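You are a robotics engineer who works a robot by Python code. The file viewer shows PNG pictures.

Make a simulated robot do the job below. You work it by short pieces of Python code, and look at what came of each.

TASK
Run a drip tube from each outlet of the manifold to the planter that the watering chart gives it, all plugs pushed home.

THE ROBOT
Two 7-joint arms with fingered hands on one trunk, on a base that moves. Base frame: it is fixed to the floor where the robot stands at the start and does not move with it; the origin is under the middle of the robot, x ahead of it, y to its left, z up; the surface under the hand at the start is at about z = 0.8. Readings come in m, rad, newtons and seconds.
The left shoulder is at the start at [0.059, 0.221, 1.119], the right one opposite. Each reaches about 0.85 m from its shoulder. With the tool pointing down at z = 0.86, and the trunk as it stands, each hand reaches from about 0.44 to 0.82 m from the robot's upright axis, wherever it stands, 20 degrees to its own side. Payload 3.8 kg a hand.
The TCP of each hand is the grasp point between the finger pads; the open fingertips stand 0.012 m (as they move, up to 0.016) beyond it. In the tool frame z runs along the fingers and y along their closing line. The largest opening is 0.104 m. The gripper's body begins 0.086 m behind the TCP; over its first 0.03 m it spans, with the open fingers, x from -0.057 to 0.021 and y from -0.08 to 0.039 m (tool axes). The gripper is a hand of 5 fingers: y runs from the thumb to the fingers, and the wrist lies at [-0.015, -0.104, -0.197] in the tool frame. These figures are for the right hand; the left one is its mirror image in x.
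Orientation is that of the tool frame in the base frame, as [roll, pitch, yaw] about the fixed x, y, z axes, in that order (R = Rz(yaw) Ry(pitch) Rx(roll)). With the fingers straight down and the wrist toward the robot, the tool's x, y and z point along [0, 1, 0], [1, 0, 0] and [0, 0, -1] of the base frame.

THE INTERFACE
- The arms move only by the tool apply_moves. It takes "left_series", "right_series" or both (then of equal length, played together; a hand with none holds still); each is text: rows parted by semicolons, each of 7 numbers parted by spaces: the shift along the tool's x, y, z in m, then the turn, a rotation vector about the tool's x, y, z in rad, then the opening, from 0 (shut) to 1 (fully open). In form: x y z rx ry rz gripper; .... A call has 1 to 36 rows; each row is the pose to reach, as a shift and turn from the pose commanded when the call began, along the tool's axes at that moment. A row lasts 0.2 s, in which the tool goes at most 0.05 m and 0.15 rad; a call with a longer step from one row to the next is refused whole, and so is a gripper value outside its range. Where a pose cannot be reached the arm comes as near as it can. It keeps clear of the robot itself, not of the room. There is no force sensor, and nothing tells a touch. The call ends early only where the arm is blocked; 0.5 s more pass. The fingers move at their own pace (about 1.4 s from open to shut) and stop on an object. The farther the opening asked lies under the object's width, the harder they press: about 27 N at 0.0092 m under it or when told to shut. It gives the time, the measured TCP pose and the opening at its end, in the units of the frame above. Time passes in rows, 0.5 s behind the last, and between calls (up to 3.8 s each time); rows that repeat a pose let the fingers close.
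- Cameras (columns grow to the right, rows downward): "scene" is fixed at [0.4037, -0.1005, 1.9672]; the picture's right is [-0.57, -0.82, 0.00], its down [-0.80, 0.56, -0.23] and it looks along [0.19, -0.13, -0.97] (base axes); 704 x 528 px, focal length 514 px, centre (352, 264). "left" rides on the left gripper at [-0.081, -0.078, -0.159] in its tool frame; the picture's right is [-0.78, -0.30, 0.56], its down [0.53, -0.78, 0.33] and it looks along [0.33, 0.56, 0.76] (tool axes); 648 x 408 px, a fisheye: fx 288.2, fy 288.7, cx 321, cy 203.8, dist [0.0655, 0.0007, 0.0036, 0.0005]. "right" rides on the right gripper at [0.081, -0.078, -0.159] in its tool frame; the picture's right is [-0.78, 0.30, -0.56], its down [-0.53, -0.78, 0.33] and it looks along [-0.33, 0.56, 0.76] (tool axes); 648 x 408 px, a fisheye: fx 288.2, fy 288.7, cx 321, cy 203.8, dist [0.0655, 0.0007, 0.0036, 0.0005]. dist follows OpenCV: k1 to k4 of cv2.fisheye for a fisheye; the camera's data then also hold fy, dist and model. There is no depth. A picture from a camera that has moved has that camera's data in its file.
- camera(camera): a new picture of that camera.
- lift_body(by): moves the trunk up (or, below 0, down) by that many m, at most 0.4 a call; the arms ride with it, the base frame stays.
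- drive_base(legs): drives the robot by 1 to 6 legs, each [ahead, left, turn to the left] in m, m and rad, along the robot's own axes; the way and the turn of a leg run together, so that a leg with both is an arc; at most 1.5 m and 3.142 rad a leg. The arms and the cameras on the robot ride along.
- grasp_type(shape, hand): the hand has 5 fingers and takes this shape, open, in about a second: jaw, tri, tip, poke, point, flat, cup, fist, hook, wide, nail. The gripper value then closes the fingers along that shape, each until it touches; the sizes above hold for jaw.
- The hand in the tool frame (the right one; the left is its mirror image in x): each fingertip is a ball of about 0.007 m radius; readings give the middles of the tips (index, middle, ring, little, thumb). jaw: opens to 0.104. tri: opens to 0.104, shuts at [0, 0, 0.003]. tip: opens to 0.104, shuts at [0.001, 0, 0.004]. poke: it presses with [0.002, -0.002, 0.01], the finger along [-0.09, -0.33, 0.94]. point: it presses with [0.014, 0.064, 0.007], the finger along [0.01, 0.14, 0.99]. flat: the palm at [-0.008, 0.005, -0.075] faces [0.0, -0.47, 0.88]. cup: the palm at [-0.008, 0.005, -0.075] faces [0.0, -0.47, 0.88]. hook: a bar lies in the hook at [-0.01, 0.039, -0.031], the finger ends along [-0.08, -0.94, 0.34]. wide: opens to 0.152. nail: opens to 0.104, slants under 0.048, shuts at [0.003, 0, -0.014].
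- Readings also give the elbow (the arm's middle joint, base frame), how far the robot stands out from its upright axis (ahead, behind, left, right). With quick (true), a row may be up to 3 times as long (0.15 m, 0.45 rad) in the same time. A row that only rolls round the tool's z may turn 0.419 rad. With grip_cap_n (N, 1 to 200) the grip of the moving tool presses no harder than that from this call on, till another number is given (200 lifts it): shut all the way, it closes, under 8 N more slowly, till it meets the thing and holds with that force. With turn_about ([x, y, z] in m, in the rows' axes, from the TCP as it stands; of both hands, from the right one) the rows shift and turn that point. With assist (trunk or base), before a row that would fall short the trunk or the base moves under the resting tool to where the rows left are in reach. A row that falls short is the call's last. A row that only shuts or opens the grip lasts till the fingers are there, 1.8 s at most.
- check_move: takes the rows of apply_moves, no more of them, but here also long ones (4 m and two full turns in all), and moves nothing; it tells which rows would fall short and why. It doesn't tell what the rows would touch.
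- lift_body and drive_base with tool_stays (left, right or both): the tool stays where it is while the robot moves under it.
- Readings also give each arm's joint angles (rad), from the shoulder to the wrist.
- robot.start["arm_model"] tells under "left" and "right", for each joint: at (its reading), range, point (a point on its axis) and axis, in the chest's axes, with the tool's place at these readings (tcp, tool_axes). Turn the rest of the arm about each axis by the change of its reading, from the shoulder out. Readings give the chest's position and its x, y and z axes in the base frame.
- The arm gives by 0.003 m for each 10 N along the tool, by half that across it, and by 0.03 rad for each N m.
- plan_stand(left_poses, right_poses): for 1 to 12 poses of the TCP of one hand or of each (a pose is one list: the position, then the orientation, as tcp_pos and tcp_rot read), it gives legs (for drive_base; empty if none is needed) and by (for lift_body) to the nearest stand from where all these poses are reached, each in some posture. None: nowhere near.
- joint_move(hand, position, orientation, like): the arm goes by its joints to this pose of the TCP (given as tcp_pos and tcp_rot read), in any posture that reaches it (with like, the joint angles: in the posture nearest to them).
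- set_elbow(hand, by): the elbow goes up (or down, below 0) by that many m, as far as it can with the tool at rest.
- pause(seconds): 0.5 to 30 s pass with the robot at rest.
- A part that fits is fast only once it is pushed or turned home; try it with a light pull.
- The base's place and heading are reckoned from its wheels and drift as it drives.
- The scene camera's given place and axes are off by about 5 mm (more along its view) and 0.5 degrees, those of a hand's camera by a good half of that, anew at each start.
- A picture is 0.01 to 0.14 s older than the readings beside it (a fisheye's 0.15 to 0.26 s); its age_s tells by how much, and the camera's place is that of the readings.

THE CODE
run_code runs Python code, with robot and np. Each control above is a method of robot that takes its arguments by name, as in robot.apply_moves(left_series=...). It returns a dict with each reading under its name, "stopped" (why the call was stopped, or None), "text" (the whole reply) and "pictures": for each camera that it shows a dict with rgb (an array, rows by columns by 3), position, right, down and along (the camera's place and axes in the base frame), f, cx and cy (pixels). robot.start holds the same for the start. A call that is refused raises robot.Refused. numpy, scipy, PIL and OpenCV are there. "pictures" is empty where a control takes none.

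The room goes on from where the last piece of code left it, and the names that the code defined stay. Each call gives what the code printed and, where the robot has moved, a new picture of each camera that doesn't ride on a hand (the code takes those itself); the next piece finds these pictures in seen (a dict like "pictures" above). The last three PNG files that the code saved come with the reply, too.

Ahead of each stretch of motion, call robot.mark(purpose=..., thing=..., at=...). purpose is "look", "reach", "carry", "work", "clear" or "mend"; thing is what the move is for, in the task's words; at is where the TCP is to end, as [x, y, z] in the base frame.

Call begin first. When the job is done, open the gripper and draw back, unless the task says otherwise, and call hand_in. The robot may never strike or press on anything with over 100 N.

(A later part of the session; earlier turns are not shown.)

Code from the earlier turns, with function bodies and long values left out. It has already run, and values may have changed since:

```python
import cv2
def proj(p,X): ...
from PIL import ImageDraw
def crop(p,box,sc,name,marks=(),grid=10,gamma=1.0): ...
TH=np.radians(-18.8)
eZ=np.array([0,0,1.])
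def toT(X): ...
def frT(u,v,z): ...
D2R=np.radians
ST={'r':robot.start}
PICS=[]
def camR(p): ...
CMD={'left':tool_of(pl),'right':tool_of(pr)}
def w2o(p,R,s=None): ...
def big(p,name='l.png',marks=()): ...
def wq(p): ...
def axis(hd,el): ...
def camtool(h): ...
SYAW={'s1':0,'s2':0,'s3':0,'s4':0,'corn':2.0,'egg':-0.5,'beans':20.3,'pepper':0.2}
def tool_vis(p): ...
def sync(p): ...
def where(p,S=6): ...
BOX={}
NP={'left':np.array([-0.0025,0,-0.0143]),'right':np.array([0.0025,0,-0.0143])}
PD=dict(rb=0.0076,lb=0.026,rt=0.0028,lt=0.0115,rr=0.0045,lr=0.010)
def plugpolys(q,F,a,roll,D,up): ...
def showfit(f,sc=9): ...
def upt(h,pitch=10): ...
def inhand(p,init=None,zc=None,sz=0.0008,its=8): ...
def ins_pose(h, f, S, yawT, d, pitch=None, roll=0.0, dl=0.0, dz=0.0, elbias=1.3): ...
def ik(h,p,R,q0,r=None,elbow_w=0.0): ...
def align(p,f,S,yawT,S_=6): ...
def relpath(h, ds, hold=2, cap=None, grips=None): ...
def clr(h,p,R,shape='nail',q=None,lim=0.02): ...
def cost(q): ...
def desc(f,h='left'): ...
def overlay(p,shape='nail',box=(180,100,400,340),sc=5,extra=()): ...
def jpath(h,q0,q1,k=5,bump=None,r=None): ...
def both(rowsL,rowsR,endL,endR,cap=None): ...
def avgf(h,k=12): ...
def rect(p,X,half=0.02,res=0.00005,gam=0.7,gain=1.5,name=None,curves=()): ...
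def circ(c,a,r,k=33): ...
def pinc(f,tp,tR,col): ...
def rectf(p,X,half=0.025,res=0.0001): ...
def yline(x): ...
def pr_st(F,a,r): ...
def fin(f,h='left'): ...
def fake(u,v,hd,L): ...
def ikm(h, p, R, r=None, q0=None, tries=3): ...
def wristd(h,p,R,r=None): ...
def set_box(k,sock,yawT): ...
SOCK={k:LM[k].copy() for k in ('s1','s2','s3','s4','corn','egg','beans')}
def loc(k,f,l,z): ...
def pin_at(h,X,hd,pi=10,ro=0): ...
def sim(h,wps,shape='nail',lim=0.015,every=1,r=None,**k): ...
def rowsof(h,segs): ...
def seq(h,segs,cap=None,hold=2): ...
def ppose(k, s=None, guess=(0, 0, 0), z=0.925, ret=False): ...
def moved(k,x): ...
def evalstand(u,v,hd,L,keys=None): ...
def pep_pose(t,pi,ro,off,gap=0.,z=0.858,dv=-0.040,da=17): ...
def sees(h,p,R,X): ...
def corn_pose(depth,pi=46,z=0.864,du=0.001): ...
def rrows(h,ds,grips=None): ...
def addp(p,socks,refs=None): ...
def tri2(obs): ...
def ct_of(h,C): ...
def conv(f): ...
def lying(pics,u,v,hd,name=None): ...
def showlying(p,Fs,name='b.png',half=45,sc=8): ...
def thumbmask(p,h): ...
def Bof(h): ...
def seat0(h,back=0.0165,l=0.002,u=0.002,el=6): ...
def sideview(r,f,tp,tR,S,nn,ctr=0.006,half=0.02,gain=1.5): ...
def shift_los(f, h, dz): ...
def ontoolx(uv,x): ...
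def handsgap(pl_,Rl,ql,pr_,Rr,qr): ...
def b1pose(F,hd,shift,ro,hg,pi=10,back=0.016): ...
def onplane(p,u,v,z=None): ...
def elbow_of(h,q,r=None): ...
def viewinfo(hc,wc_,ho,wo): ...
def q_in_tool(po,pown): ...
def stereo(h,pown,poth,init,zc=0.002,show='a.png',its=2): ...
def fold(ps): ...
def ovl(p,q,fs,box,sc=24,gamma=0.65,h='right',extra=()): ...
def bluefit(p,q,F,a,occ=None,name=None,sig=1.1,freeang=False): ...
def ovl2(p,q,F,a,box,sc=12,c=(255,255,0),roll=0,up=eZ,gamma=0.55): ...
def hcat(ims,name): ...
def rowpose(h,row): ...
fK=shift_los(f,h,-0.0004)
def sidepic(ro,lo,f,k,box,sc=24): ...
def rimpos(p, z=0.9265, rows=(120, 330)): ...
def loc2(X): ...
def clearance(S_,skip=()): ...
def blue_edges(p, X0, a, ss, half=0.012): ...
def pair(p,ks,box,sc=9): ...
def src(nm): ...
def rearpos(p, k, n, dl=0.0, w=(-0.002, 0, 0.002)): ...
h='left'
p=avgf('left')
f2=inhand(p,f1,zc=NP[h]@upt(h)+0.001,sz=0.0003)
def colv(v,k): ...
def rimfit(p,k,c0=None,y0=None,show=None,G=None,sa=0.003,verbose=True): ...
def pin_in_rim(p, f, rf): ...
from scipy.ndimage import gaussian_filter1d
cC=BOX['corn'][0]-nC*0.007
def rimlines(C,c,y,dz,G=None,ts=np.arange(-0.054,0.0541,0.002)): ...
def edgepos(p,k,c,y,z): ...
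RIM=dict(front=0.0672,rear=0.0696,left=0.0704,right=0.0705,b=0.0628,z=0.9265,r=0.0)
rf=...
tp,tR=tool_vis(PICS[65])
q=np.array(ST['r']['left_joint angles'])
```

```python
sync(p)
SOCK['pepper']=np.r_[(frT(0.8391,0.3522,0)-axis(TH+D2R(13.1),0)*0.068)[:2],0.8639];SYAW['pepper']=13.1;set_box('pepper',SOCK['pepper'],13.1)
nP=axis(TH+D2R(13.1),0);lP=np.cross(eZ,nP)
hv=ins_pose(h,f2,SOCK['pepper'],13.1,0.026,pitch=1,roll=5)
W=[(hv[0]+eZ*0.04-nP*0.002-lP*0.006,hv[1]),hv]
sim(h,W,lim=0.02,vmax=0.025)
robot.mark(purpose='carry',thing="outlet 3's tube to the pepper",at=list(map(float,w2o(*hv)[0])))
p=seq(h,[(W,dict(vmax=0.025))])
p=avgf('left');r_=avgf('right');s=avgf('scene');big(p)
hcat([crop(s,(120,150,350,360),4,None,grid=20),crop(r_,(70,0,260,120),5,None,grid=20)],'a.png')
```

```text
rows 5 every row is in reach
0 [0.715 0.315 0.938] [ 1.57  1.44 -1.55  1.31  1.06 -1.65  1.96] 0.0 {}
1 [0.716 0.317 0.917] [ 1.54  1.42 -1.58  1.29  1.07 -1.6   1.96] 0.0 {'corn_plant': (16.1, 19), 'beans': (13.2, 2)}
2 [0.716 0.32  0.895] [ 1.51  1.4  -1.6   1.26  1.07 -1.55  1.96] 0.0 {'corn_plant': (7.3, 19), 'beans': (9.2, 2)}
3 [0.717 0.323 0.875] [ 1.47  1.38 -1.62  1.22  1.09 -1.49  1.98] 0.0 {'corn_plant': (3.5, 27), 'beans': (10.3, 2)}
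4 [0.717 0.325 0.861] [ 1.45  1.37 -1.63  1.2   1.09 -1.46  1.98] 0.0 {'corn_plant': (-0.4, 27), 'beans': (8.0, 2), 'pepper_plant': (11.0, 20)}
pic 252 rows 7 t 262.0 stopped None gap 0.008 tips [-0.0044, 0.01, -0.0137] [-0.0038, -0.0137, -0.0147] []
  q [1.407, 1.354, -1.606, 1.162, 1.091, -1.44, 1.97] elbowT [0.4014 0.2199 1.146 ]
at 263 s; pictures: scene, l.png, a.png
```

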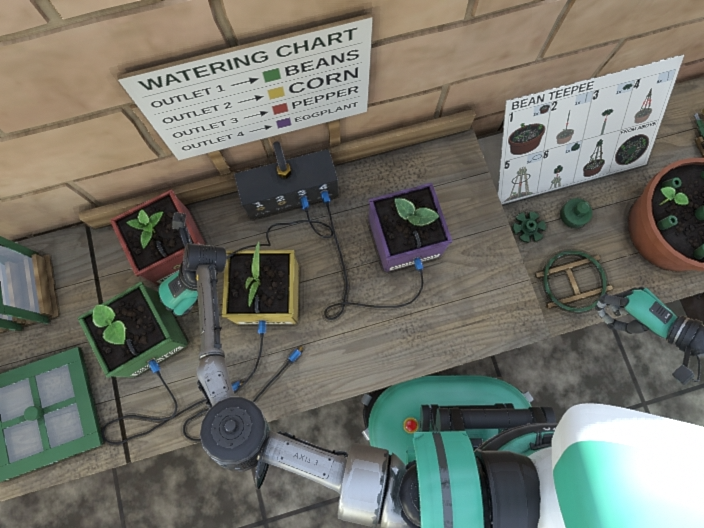

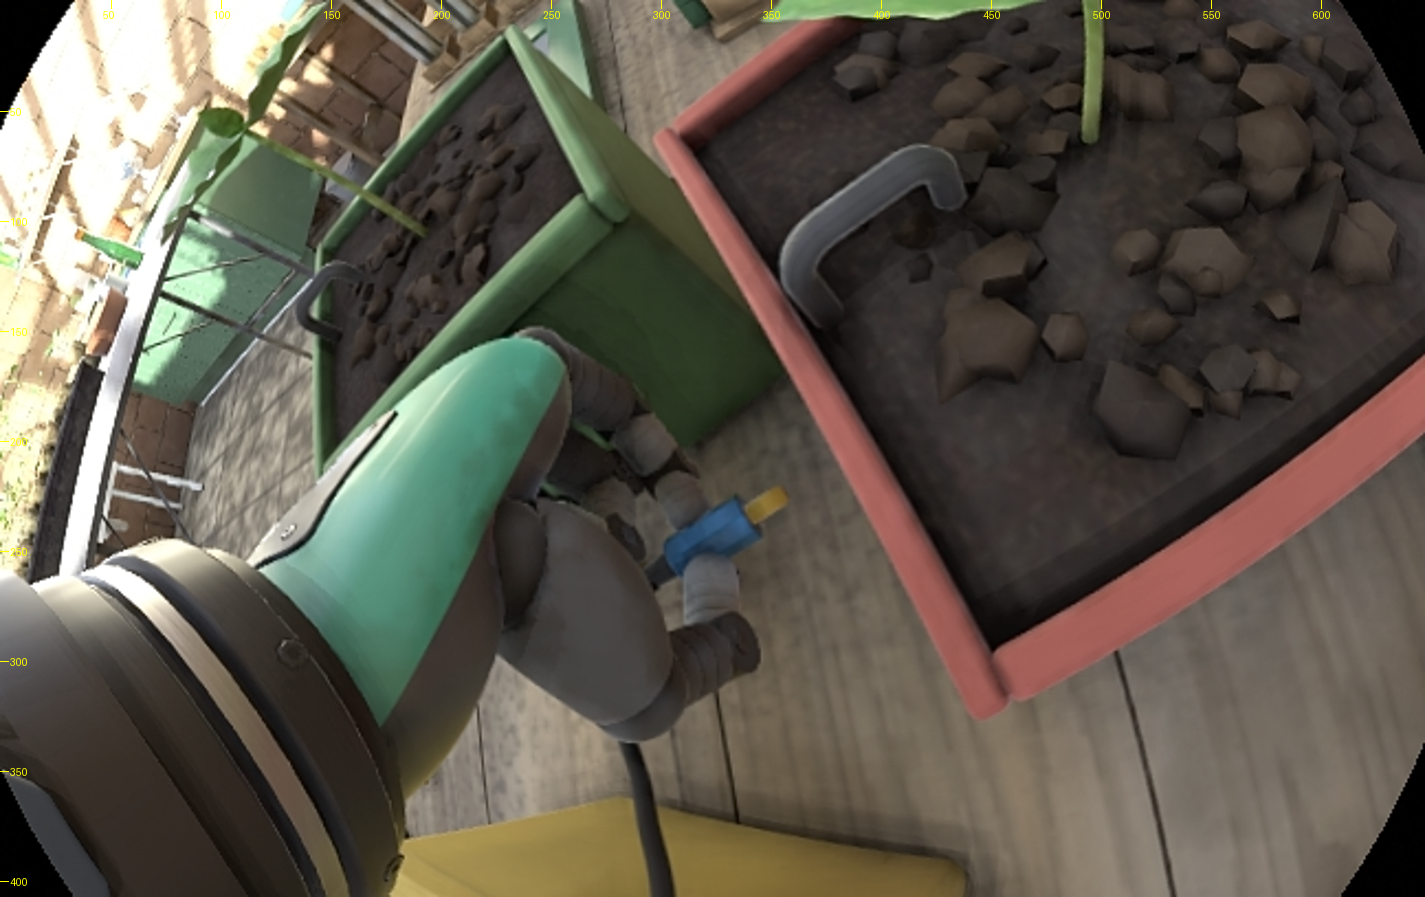

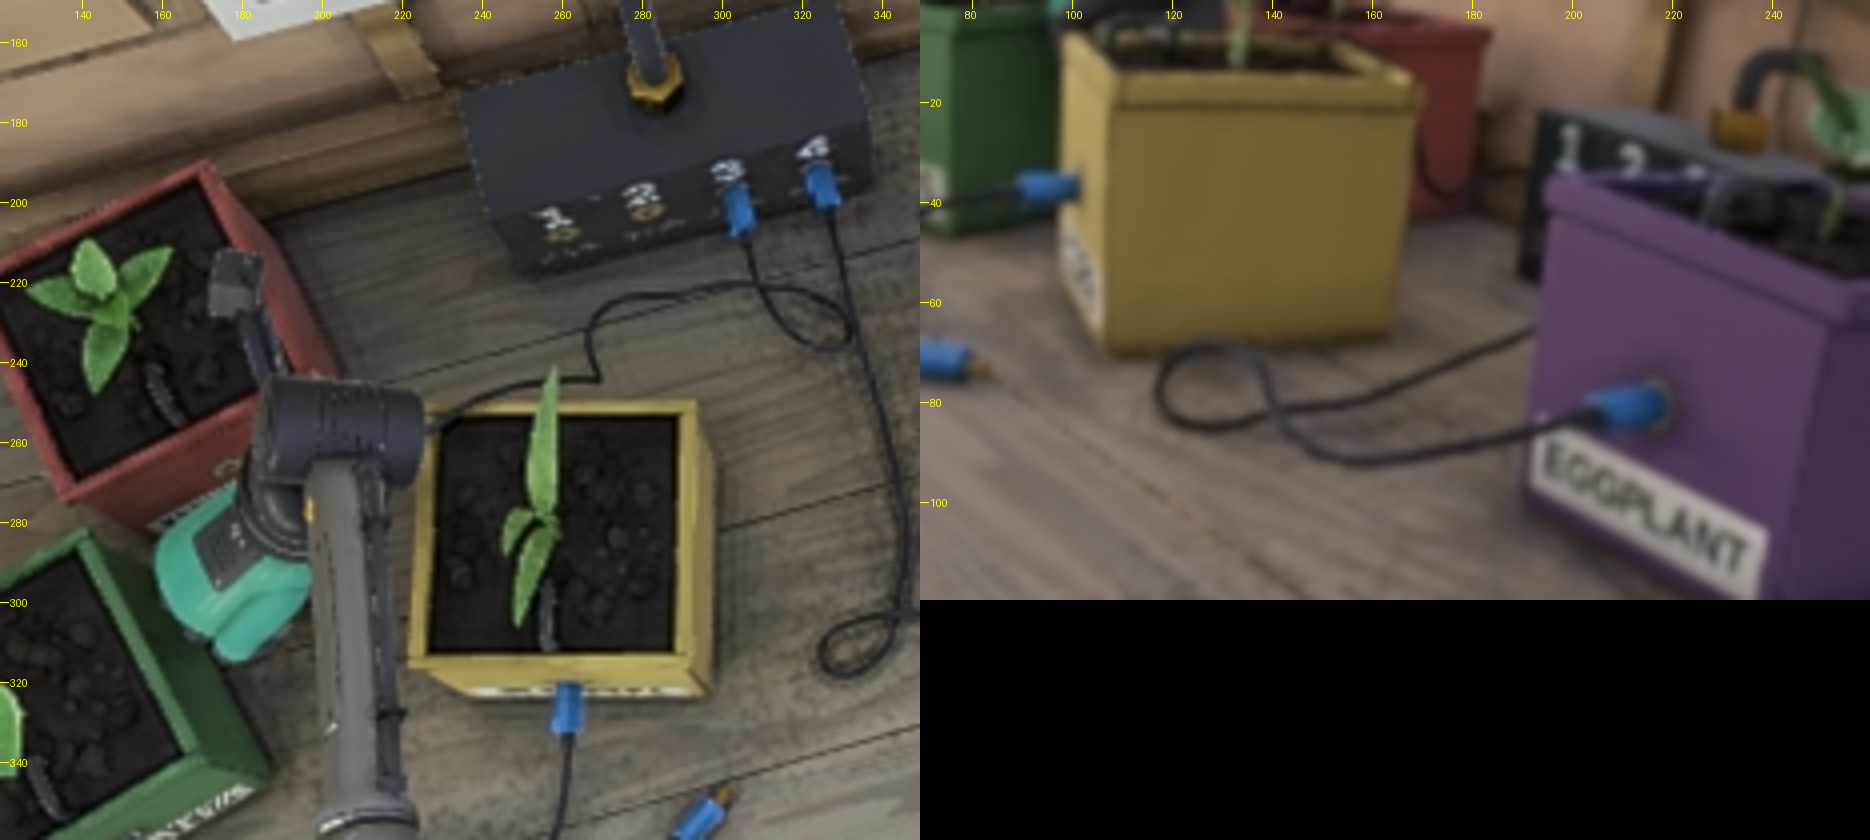

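```python
p=avgf('left');where(p)
f3=inhand(p,f2,zc=NP[h]@upt(h)+0.001,sz=0.0003);f3=inhand(p,f3,zc=NP[h]@upt(h)+0.001,sz=0.0003);showfit(f3,9).save('a.png')
f4=inhand(p,f3,zc=NP[h]@upt(h)+0.001,sz=0.002)
rf=rimfit(p,'pepper',sa=0.001,show='b.png');pin_in_rim(p,f3,rf);pin_in_rim(p,f4,rf);align(p,f3,SOCK['pepper'],13.1)
```

```text
no match
  seen tcpT [0.7136 0.327  0.8453] off cmd (T,mm) [-1.39  3.58 -1.11] mrad(tool) [-1.   1.2 -0.4]
  inhand 256: pinch->axis(l,u) [-1.6  1.2] back 18.6 yaw 4.9 el 2.8 roll -4 tip(f,l,u) [30.   1.   2.7] cost 0.161
  inhand 256: pinch->axis(l,u) [-1.2  0.8] back 18.4 yaw 4.4 el 2.7 roll -5 tip(f,l,u) [29.9  1.1  2.2] cost 0.160
  inhand 256: pinch->axis(l,u) [-0.5 -0.5] back 18.2 yaw 4.2 el 2.7 roll -4 tip(f,l,u) [29.6  1.7  0.9] cost 0.163
  rim 256 pepper: centre [0.8399 0.3547] dz -1.97 yaw 13.14 tilt [-0. -0.] n 135 med|r| 0.05 {('front', 1): 55, ('left', 1): 18, ('rear', 1): 0, ('right', 1): 29, ('right', -1): 32}
  by rim: pin end (fwd,left,up) [-29.09   3.23  -4.88] yaw 2.9 el -6.6
  by rim: pin end (fwd,left,up) [-29.53   3.77  -6.19] yaw 2.7 el -6.6
reg 256 n 28 dp [-1.2   3.01 -1.48 -3.36  0.39  3.44] sd [0.6  0.56 0.58 2.27 2.18 2.21]
  pin end (fwd,left,up) mm [-28.7    3.03  -6.19] yaw 2.9 el -6.7 | hand off cmd [-1.48  1.36 -0.42] [-2.   2.  -0.4]
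at 263 s; pictures: a.png, b.png
```

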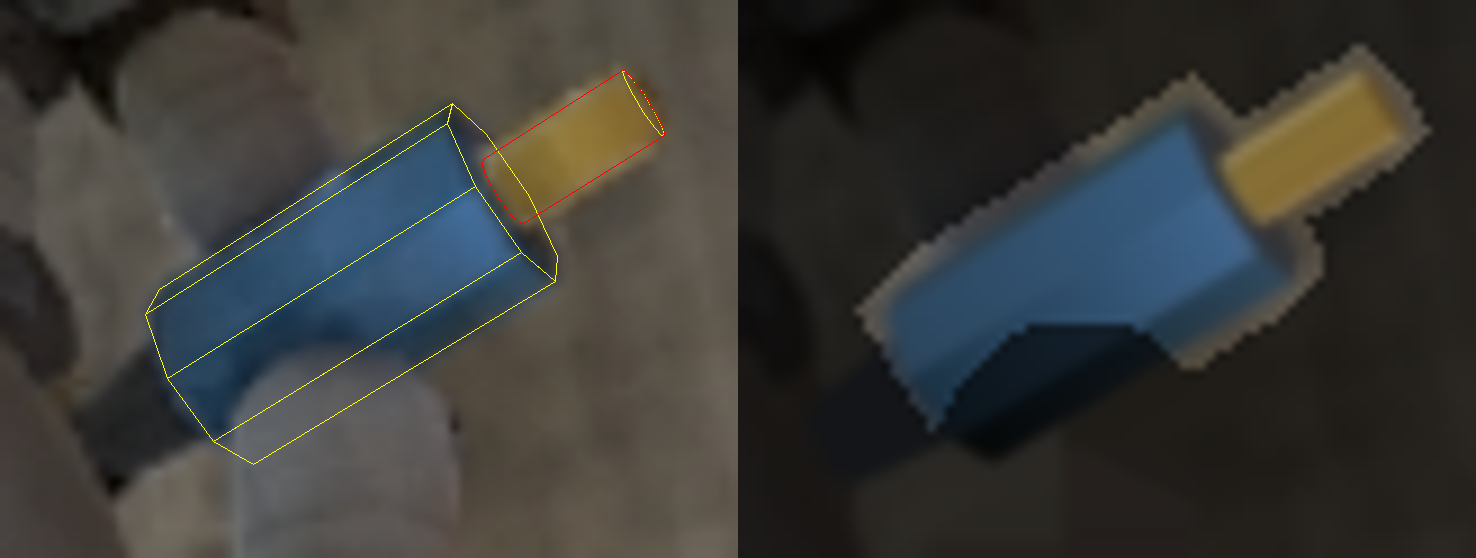

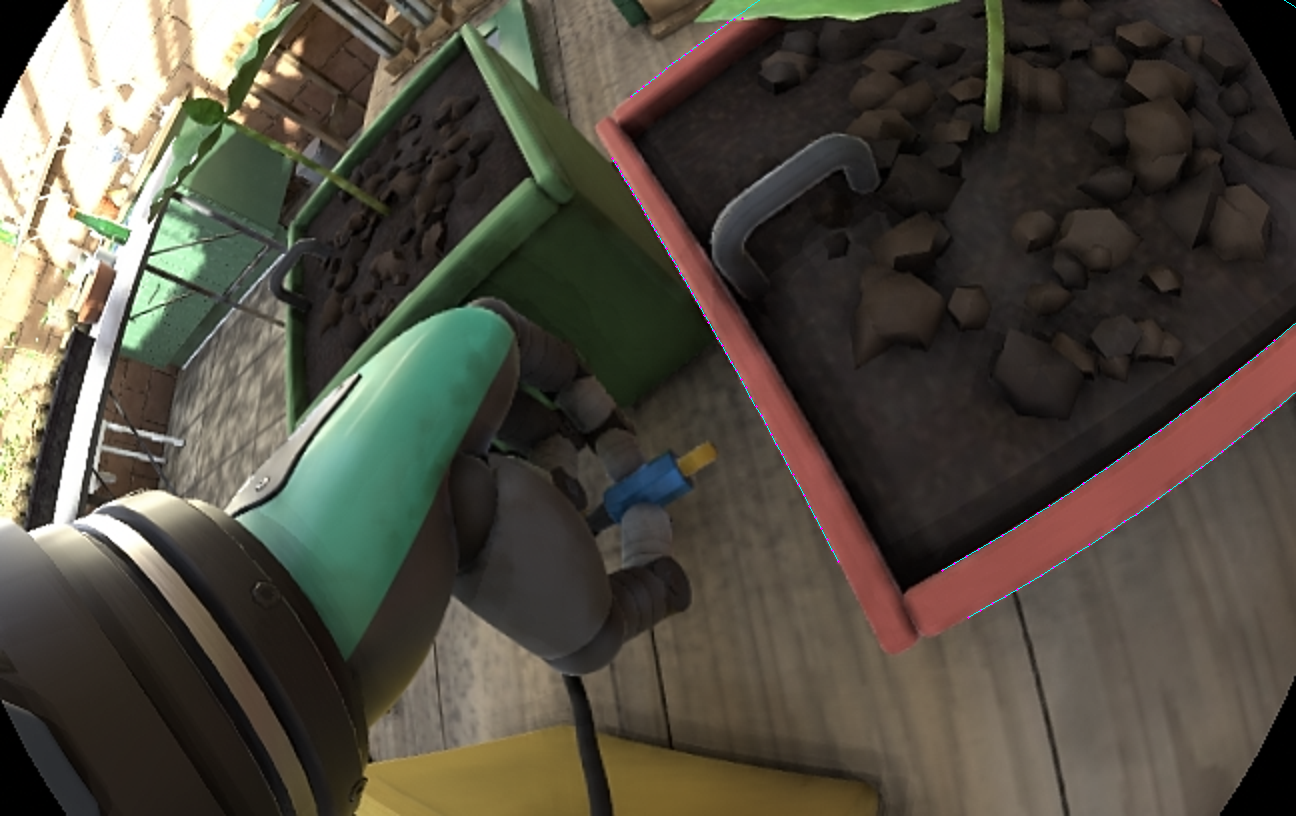

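```python
def rimsync(p,rf):
    q=rf['q'];ct=camtool(p['cam']);tR=camR(q)@camR(ct).T;tp=q['position']-tR@ct['position'];CMD[p['cam']]=w2o(tp,tR)
    return np.r_[rf['c'][:2],0.8639+rf['dz']]-axis(rf['y'],0)*0.068,np.degrees(rf['y']-TH)
rf=rimfit(p,'pepper',sa=0.001);pin_in_rim(p,f3,rf);Sp,yP=rimsync(p,rf);print(toT(Sp),yP)
hv=ins_pose(h,f3,Sp,yP,0.013,pitch=7.5,roll=5,dl=0.0004,dz=0.0003)
sim(h,[hv],lim=0.015,n=3)
robot.mark(purpose='carry',thing="line the plug up with the pepper's socket",at=list(map(float,w2o(*hv)[0])))
p=seq(h,[([hv],dict(n=3))])
p=avgf('left');big(p)
```

```text
rim 256 pepper: centre [0.8395 0.3523] dz -1.53 yaw 13.09 tilt [0.1 0. ] n 136 med|r| 0.06 {('front', 1): 55, ('left', 1): 18, ('rear', 1): 0, ('right', 1): 29, ('right', -1): 33}
  by rim: pin end (fwd,left,up) [-29.11   3.02  -4.66] yaw 2.9 el -6.7
[0.7733 0.3369 0.8624] 13.088090588731891
rows 3 every row is in reach
0 [0.72  0.327 0.861] [ 1.4   1.38 -1.61  1.22  1.08 -1.41  2.  ] 0.0 {'corn_plant': (-0.1, 27), 'beans': (7.2, 2), 'pepper_plant': (13.6, 20)}
1 [0.726 0.328 0.861] [ 1.4   1.39 -1.61  1.24  1.06 -1.37  2.02] 0.0 {'corn_plant': (-0.7, 27), 'beans': (7.8, 2)}
2 [0.731 0.329 0.862] [ 1.4   1.41 -1.61  1.26  1.04 -1.33  2.04] 0.0 {'corn_plant': (-1.0, 27), 'beans': (8.5, 2)}
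pic 257 rows 5 t 264.6 stopped None gap 0.0077 tips [-0.0031, 0.0099, -0.0131] [-0.0033, -0.0131, -0.0149] []
  q [1.391, 1.395, -1.6, 1.227, 1.035, -1.323, 2.03] elbowT [0.3905 0.2263 1.1478]
at 265 s; pictures: scene, l.png
```

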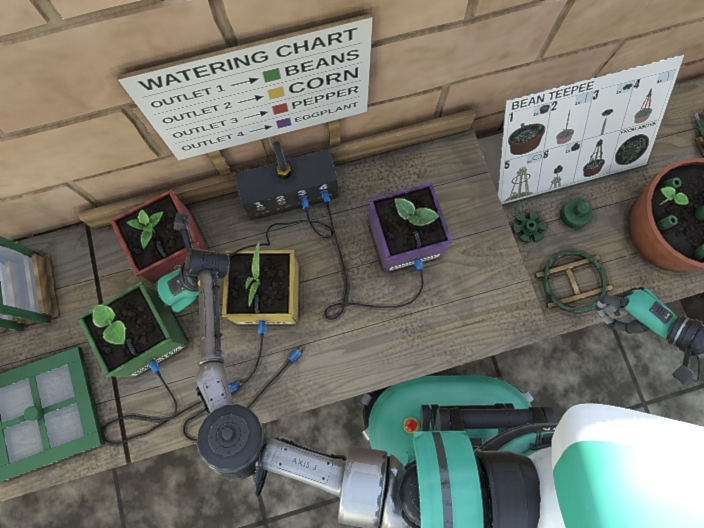

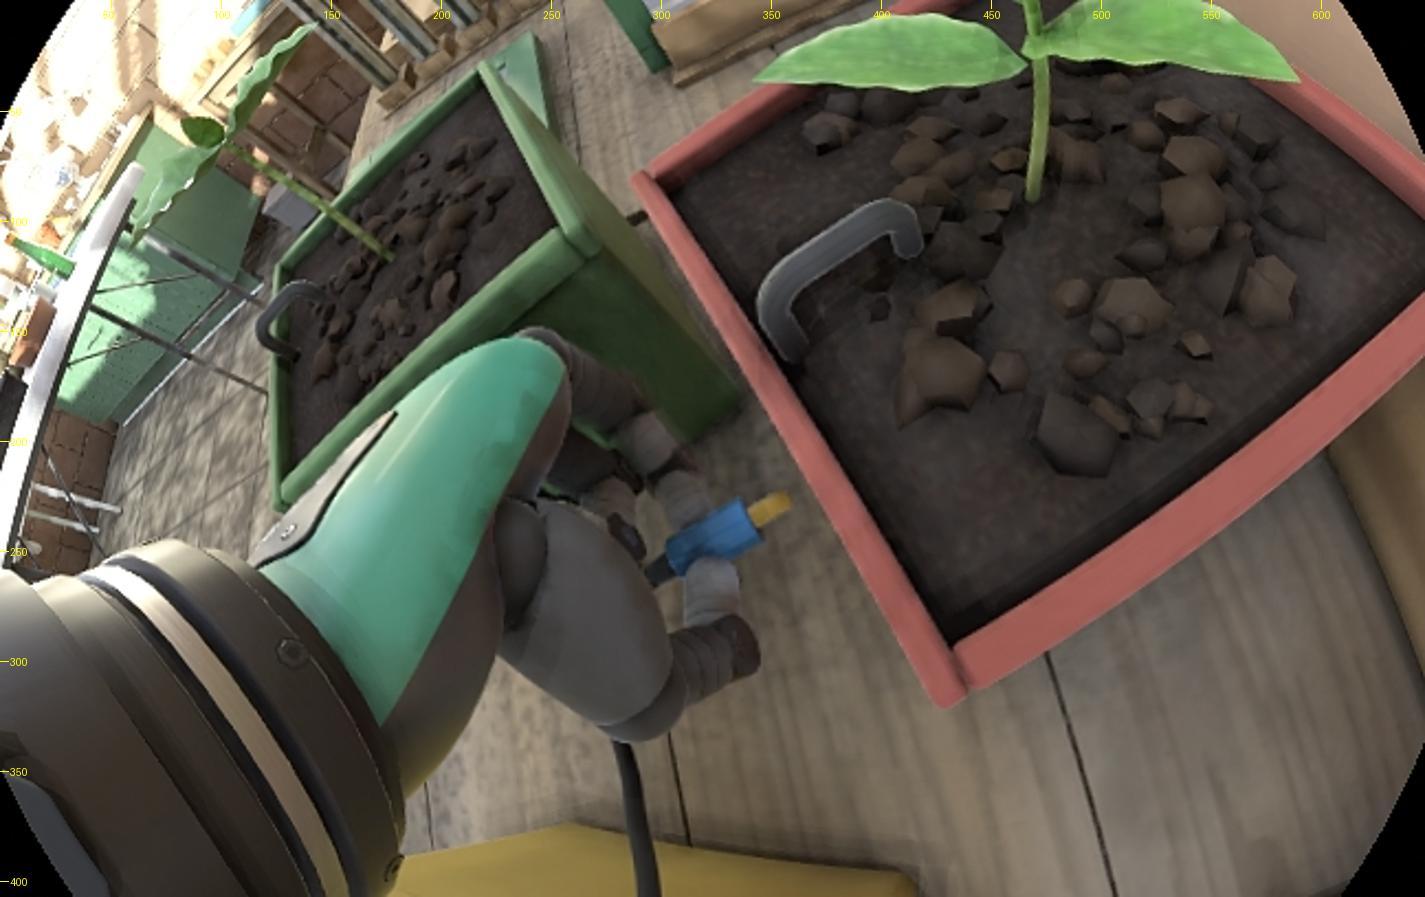

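```python
p=avgf('left');where(p)
f3=inhand(p,f3,zc=NP[h]@upt(h)+0.001,sz=0.0003);f3=inhand(p,f3,zc=NP[h]@upt(h)+0.001,sz=0.0003);showfit(f3,9).save('a.png')
f4=inhand(p,f3,zc=NP[h]@upt(h)+0.001,sz=0.002)
rf=rimfit(p,'pepper',sa=0.001,show='b.png');pin_in_rim(p,f3,rf);pin_in_rim(p,f4,rf);align(p,f3,SOCK['pepper'],13.1)
```

```text
reg 259 n 42 dp [-1.25  2.86 -1.11 -3.32 -0.1   3.48] sd [0.53 0.55 0.58 2.2  2.14 2.13]
  seen tcpT [0.731  0.3264 0.8484] off cmd (T,mm) [ 0.25 -0.97  1.18] mrad(tool) [ 0.1  1.4 -1. ]
  inhand 259: pinch->axis(l,u) [-1.9  1. ] back 18.9 yaw 2.6 el -0.9 roll -4 tip(f,l,u) [30.5 -0.6  0.6] cost 0.165
  inhand 259: pinch->axis(l,u) [-2.   1.2] back 18.9 yaw 2.5 el -0.6 roll -4 tip(f,l,u) [30.5 -0.7  0.9] cost 0.166
  inhand 259: pinch->axis(l,u) [-1.9  0.9] back 18.8 yaw 2.6 el -0.9 roll -4 tip(f,l,u) [30.4 -0.5  0.4] cost 0.164
  rim 259 pepper: centre [0.8395 0.3515] dz -0.25 yaw 13.08 tilt [ 0. -0.] n 165 med|r| 0.05 {('front', 1): 55, ('left', 1): 17, ('rear', 1): 4, ('right', 1): 42, ('right', -1): 46}
  by rim: pin end (fwd,left,up) [-12.35  -1.75  -1.08] yaw -2.1 el -3.0
  by rim: pin end (fwd,left,up) [-12.47  -1.53  -1.54] yaw -2.0 el -3.4
reg 259 n 43 dp [-1.24  2.87 -1.09 -3.29 -0.12  3.5 ] sd [0.53 0.55 0.58 2.19 2.14 2.12]
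  pin end (fwd,left,up) mm [-12.1   -2.5   -1.34] yaw -2.2 el -3.0 | hand off cmd [ 0.02 -0.99  1.16] [-0.1  1.5  0.8]
at 265 s; pictures: a.png, b.png
```

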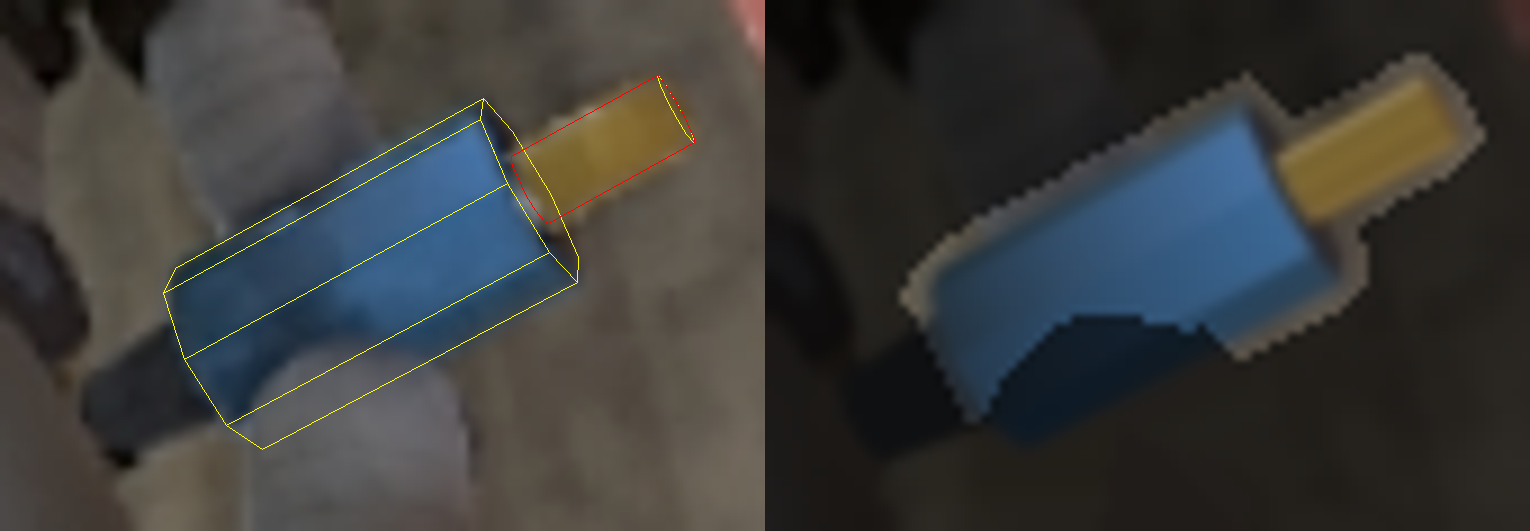

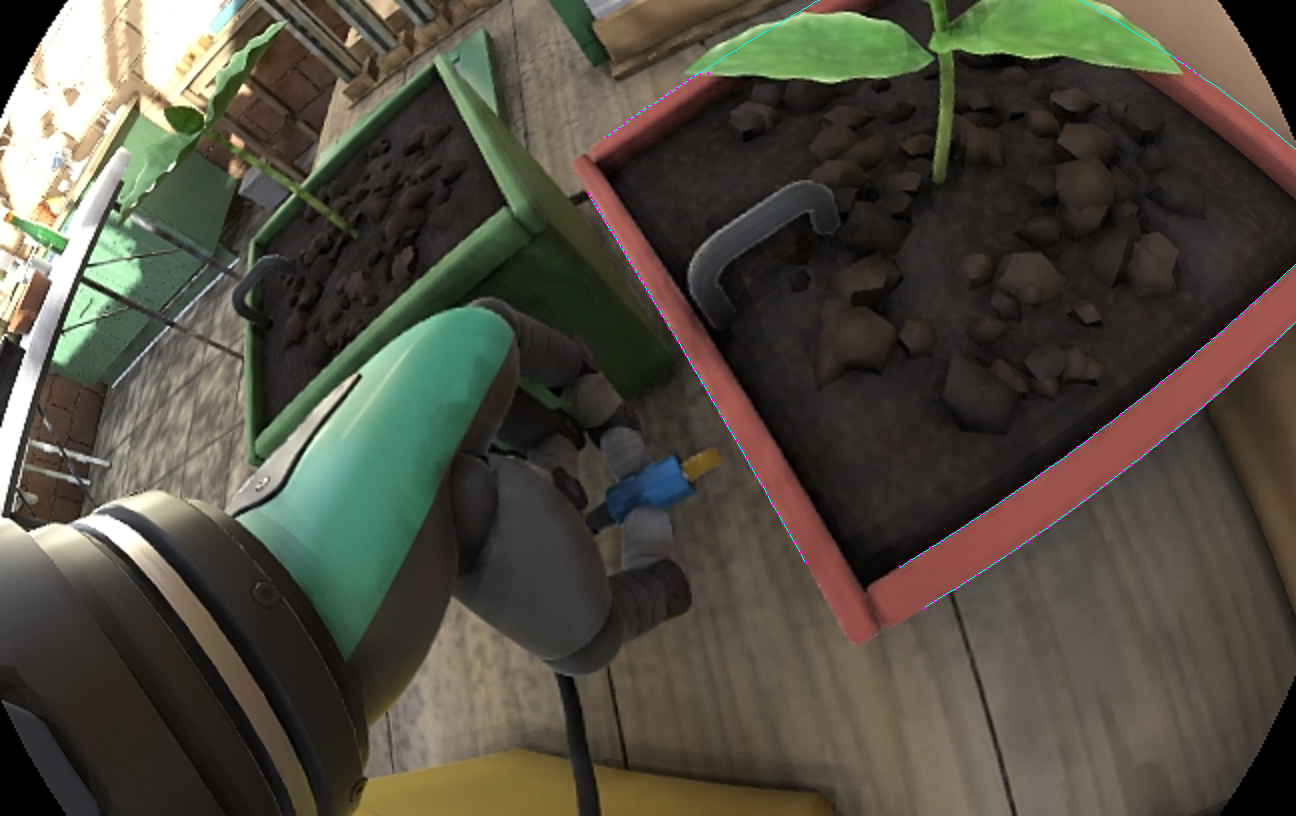

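```python
cor=lP*0.0020+eZ*0.0017
robot.mark(purpose='work',thing="feed the plug into the pepper's socket",at=list(map(float,CMD[h][0]+cor+nP*0.0184)))
p=relpath(h,[cor+nP*0.004,cor+nP*0.009,cor+nP*0.0124,cor+nP*0.0154,cor+nP*0.0184],hold=1)
p=avgf('left');where(p);rf=rimfit(p,'pepper',sa=0.001);pin_in_rim(p,f3,rf);big(p)
```

```text
pic 260 rows 6 t 266.7 stopped None gap 0.0083 tips [-0.0034, 0.01, -0.0139] [-0.0018, -0.0134, -0.0157] []
  q [1.393, 1.333, -1.588, 1.121, 1.044, -1.314, 1.983] elbowT [0.4087 0.22   1.1459]
reg 261 n 37 dp [-0.65  3.59 -0.45 -4.05  0.33  3.04] sd [0.55 0.48 0.37 2.06 1.75 1.72]
  seen tcpT [0.7449 0.3319 0.8501] off cmd (T,mm) [-3.3  -1.53  1.2 ] mrad(tool) [-1.1 -0.  -3.6]
  rim 261 pepper: centre [0.8396 0.3517] dz -0.48 yaw 13.13 tilt [-0.  -0.2] n 221 med|r| 0.08 {('front', 1): 55, ('left', 1): 25, ('rear', 1): 35, ('right', 1): 49, ('right', -1): 54}
  by rim: pin end (fwd,left,up) [2.33 0.44 0.89] yaw -2.0 el -3.0
at 267 s; pictures: scene, l.png
```

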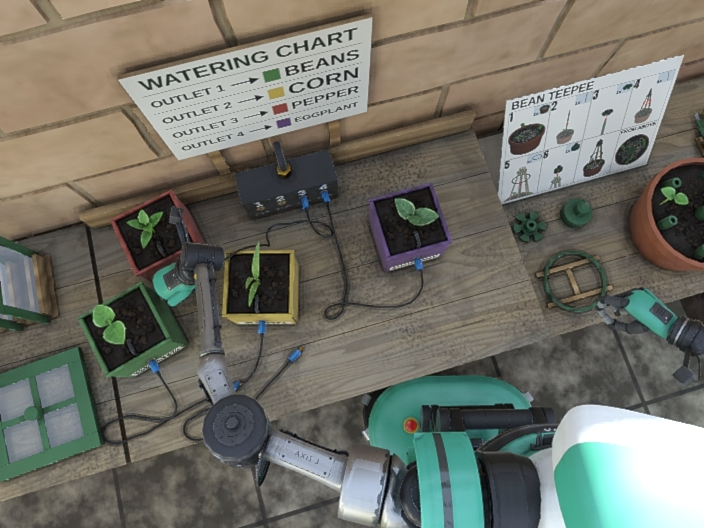

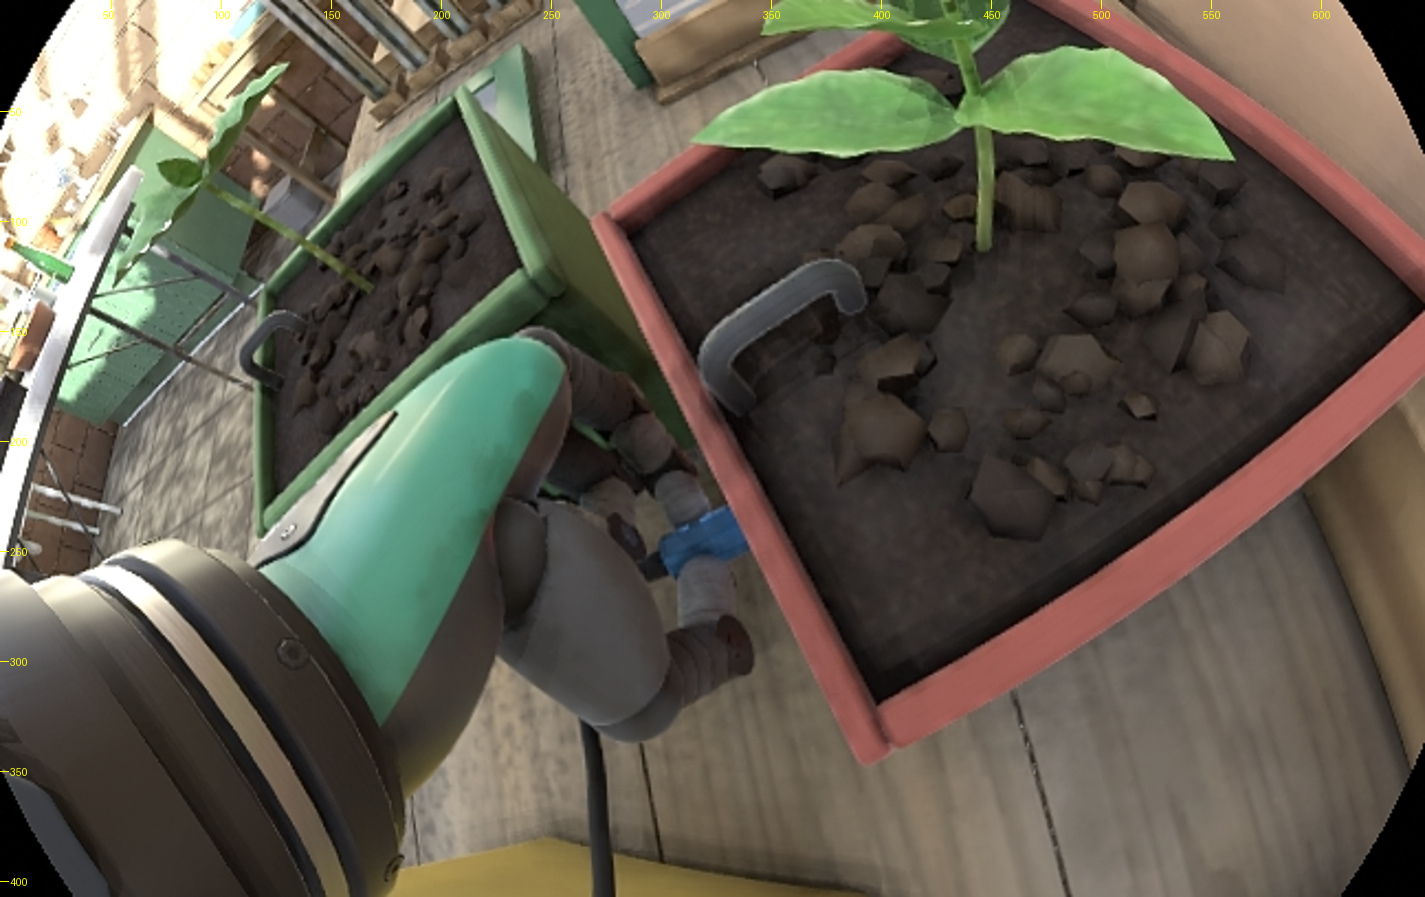

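```python
pH=PICS[259];p=avgf('left');where(p);rf=rimfit(p,'pepper',sa=0.001);pin_in_rim(p,f3,rf);pB=p
ct=camtool('left')
def ovt(p,f,box=(285,210,365,280),sc=12):
    im=crop(p,box,sc,None,grid=10,gamma=0.6);d=ImageDraw.Draw(im)
    for k,uv in plugpolys(ct,f['F'],f['a'],f['roll'],PD,upt('left')):
        if k[0]=='b' or k==('p','f'): P_=[tuple((x-box[:2]+0.5)*sc) for x in uv];d.line(P_+[P_[0]],fill=(255,255,0))
    return im
A=ovt(pH,f3);B=ovt(p,f3);d=ImageDraw.Draw(B)
nn=axis(rf['y'],0);Sp=np.r_[rf['c'][:2],0.8639+rf['dz']]-nn*0.068
uv=proj(rf['q'],np.array([Sp-nn*s_ for s_ in (0,0.0115,0.037,0.047)]));d.line([tuple((x-[285,210]+0.5)*12) for x in uv],fill=(255,0,0))
for x in uv: X=(x-[285,210]+0.5)*12;d.ellipse([X[0]-3,X[1]-3,X[0]+3,X[1]+3],outline=(255,0,0))
hcat([A,B],'a.png')
```

```text
reg 262 n 37 dp [-0.54  3.68 -0.58 -4.18  0.75  3.11] sd [0.56 0.49 0.39 2.07 1.77 1.76]
  seen tcpT [0.7449 0.332  0.8501] off cmd (T,mm) [-3.37 -1.48  1.22] mrad(tool) [-1.1 -0.3 -3.9]
  rim 262 pepper: centre [0.8395 0.3518] dz -0.46 yaw 13.14 tilt [-0.  -0.2] n 221 med|r| 0.08 {('front', 1): 55, ('left', 1): 25, ('rear', 1): 35, ('right', 1): 49, ('right', -1): 54}
  by rim: pin end (fwd,left,up) [2.33 0.44 0.9 ] yaw -2.0 el -3.0
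at 267 s; pictures: a.png
```

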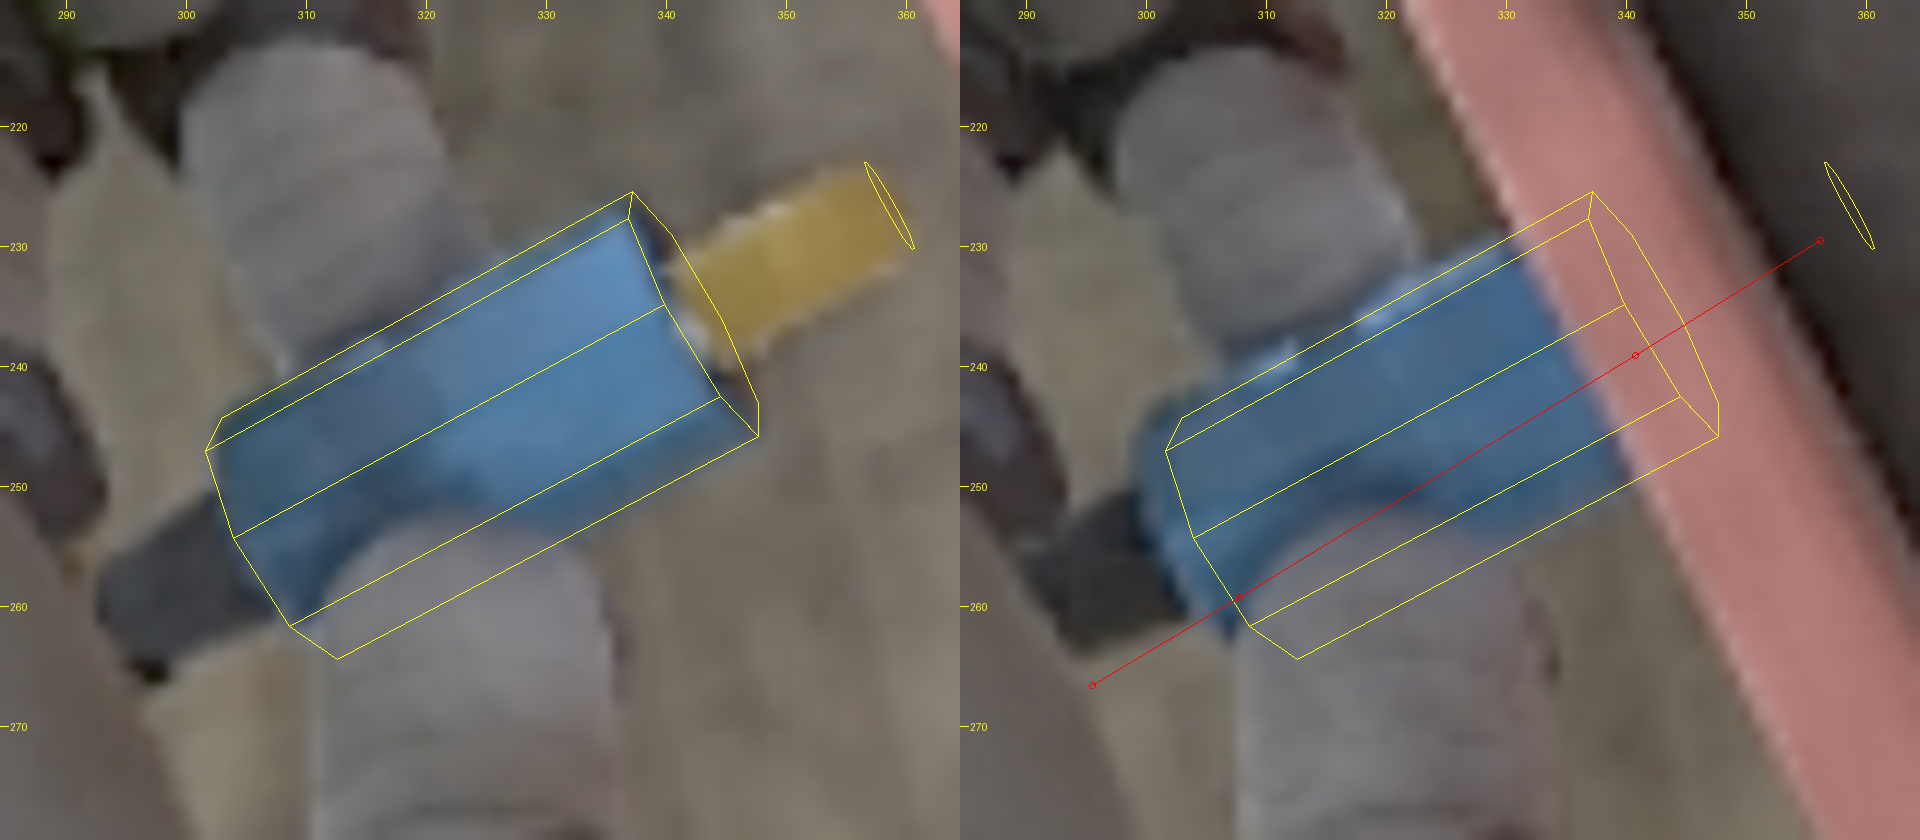

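```python
robot.mark(purpose='mend',thing="back the plug off the pepper's wall to line it up anew",at=list(map(float,CMD[h][0]-nP*0.0165)))
p=relpath(h,[-nP*0.008,-nP*0.0165],hold=2)
```

```text
pic 263 rows 4 t 267.8 stopped None gap 0.0078 tips [-0.0032, 0.0095, -0.0145] [-0.0028, -0.013, -0.0146] []
  q [1.382, 1.389, -1.587, 1.218, 1.033, -1.325, 2.025] elbowT [0.3937 0.2278 1.1511]
at 268 s; pictures: scene
```

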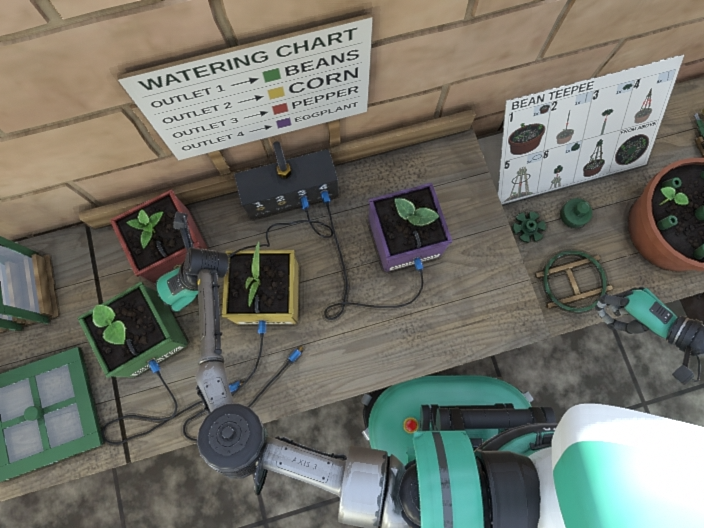

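```python
p=avgf('left');where(p)
f5=inhand(p,f3,zc=NP[h]@upt(h)+0.001,sz=0.0003);f5=inhand(p,f5,zc=NP[h]@upt(h)+0.001,sz=0.0003);showfit(f5,9).save('a.png')
f6=inhand(p,f5,zc=NP[h]@upt(h)+0.001,sz=0.002)
rf=rimfit(p,'pepper',sa=0.001);pin_in_rim(p,f5,rf);pin_in_rim(p,f6,rf)
hcat([ovt(pH,f3),ovt(p,f3)],'b.png')
```

```text
reg 264 n 40 dp [-1.39  3.12 -0.67 -3.6  -0.97  3.52] sd [0.54 0.55 0.58 2.19 2.14 2.12]
  seen tcpT [0.7329 0.327  0.8497] off cmd (T,mm) [ 0.77 -2.78  0.79] mrad(tool) [0.6 0.4 0.9]
  inhand 264: pinch->axis(l,u) [-1.3  1. ] back 18.3 yaw 2.5 el -2.0 roll -4 tip(f,l,u) [29.8 -0.  -0. ] cost 0.220
  inhand 264: pinch->axis(l,u) [-1.2  1.1] back 18.4 yaw 1.9 el -1.6 roll -5 tip(f,l,u) [30.  -0.2  0.2] cost 0.218
  inhand 264: pinch->axis(l,u) [-1.5  1.6] back 18.4 yaw 2.2 el -2.1 roll -5 tip(f,l,u) [30.  -0.3  0.5] cost 0.216
  rim 264 pepper: centre [0.8398 0.3517] dz -0.28 yaw 13.01 tilt [-0.1 -0.2] n 178 med|r| 0.07 {('front', 1): 55, ('left', 1): 19, ('rear', 1): 9, ('right', 1): 44, ('right', -1): 48}
  by rim: pin end (fwd,left,up) [-11.14  -1.48  -0.37] yaw -2.8 el -3.9
  by rim: pin end (fwd,left,up) [-11.13  -1.56  -0.14] yaw -2.5 el -4.4
at 268 s; pictures: a.png, b.png
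```

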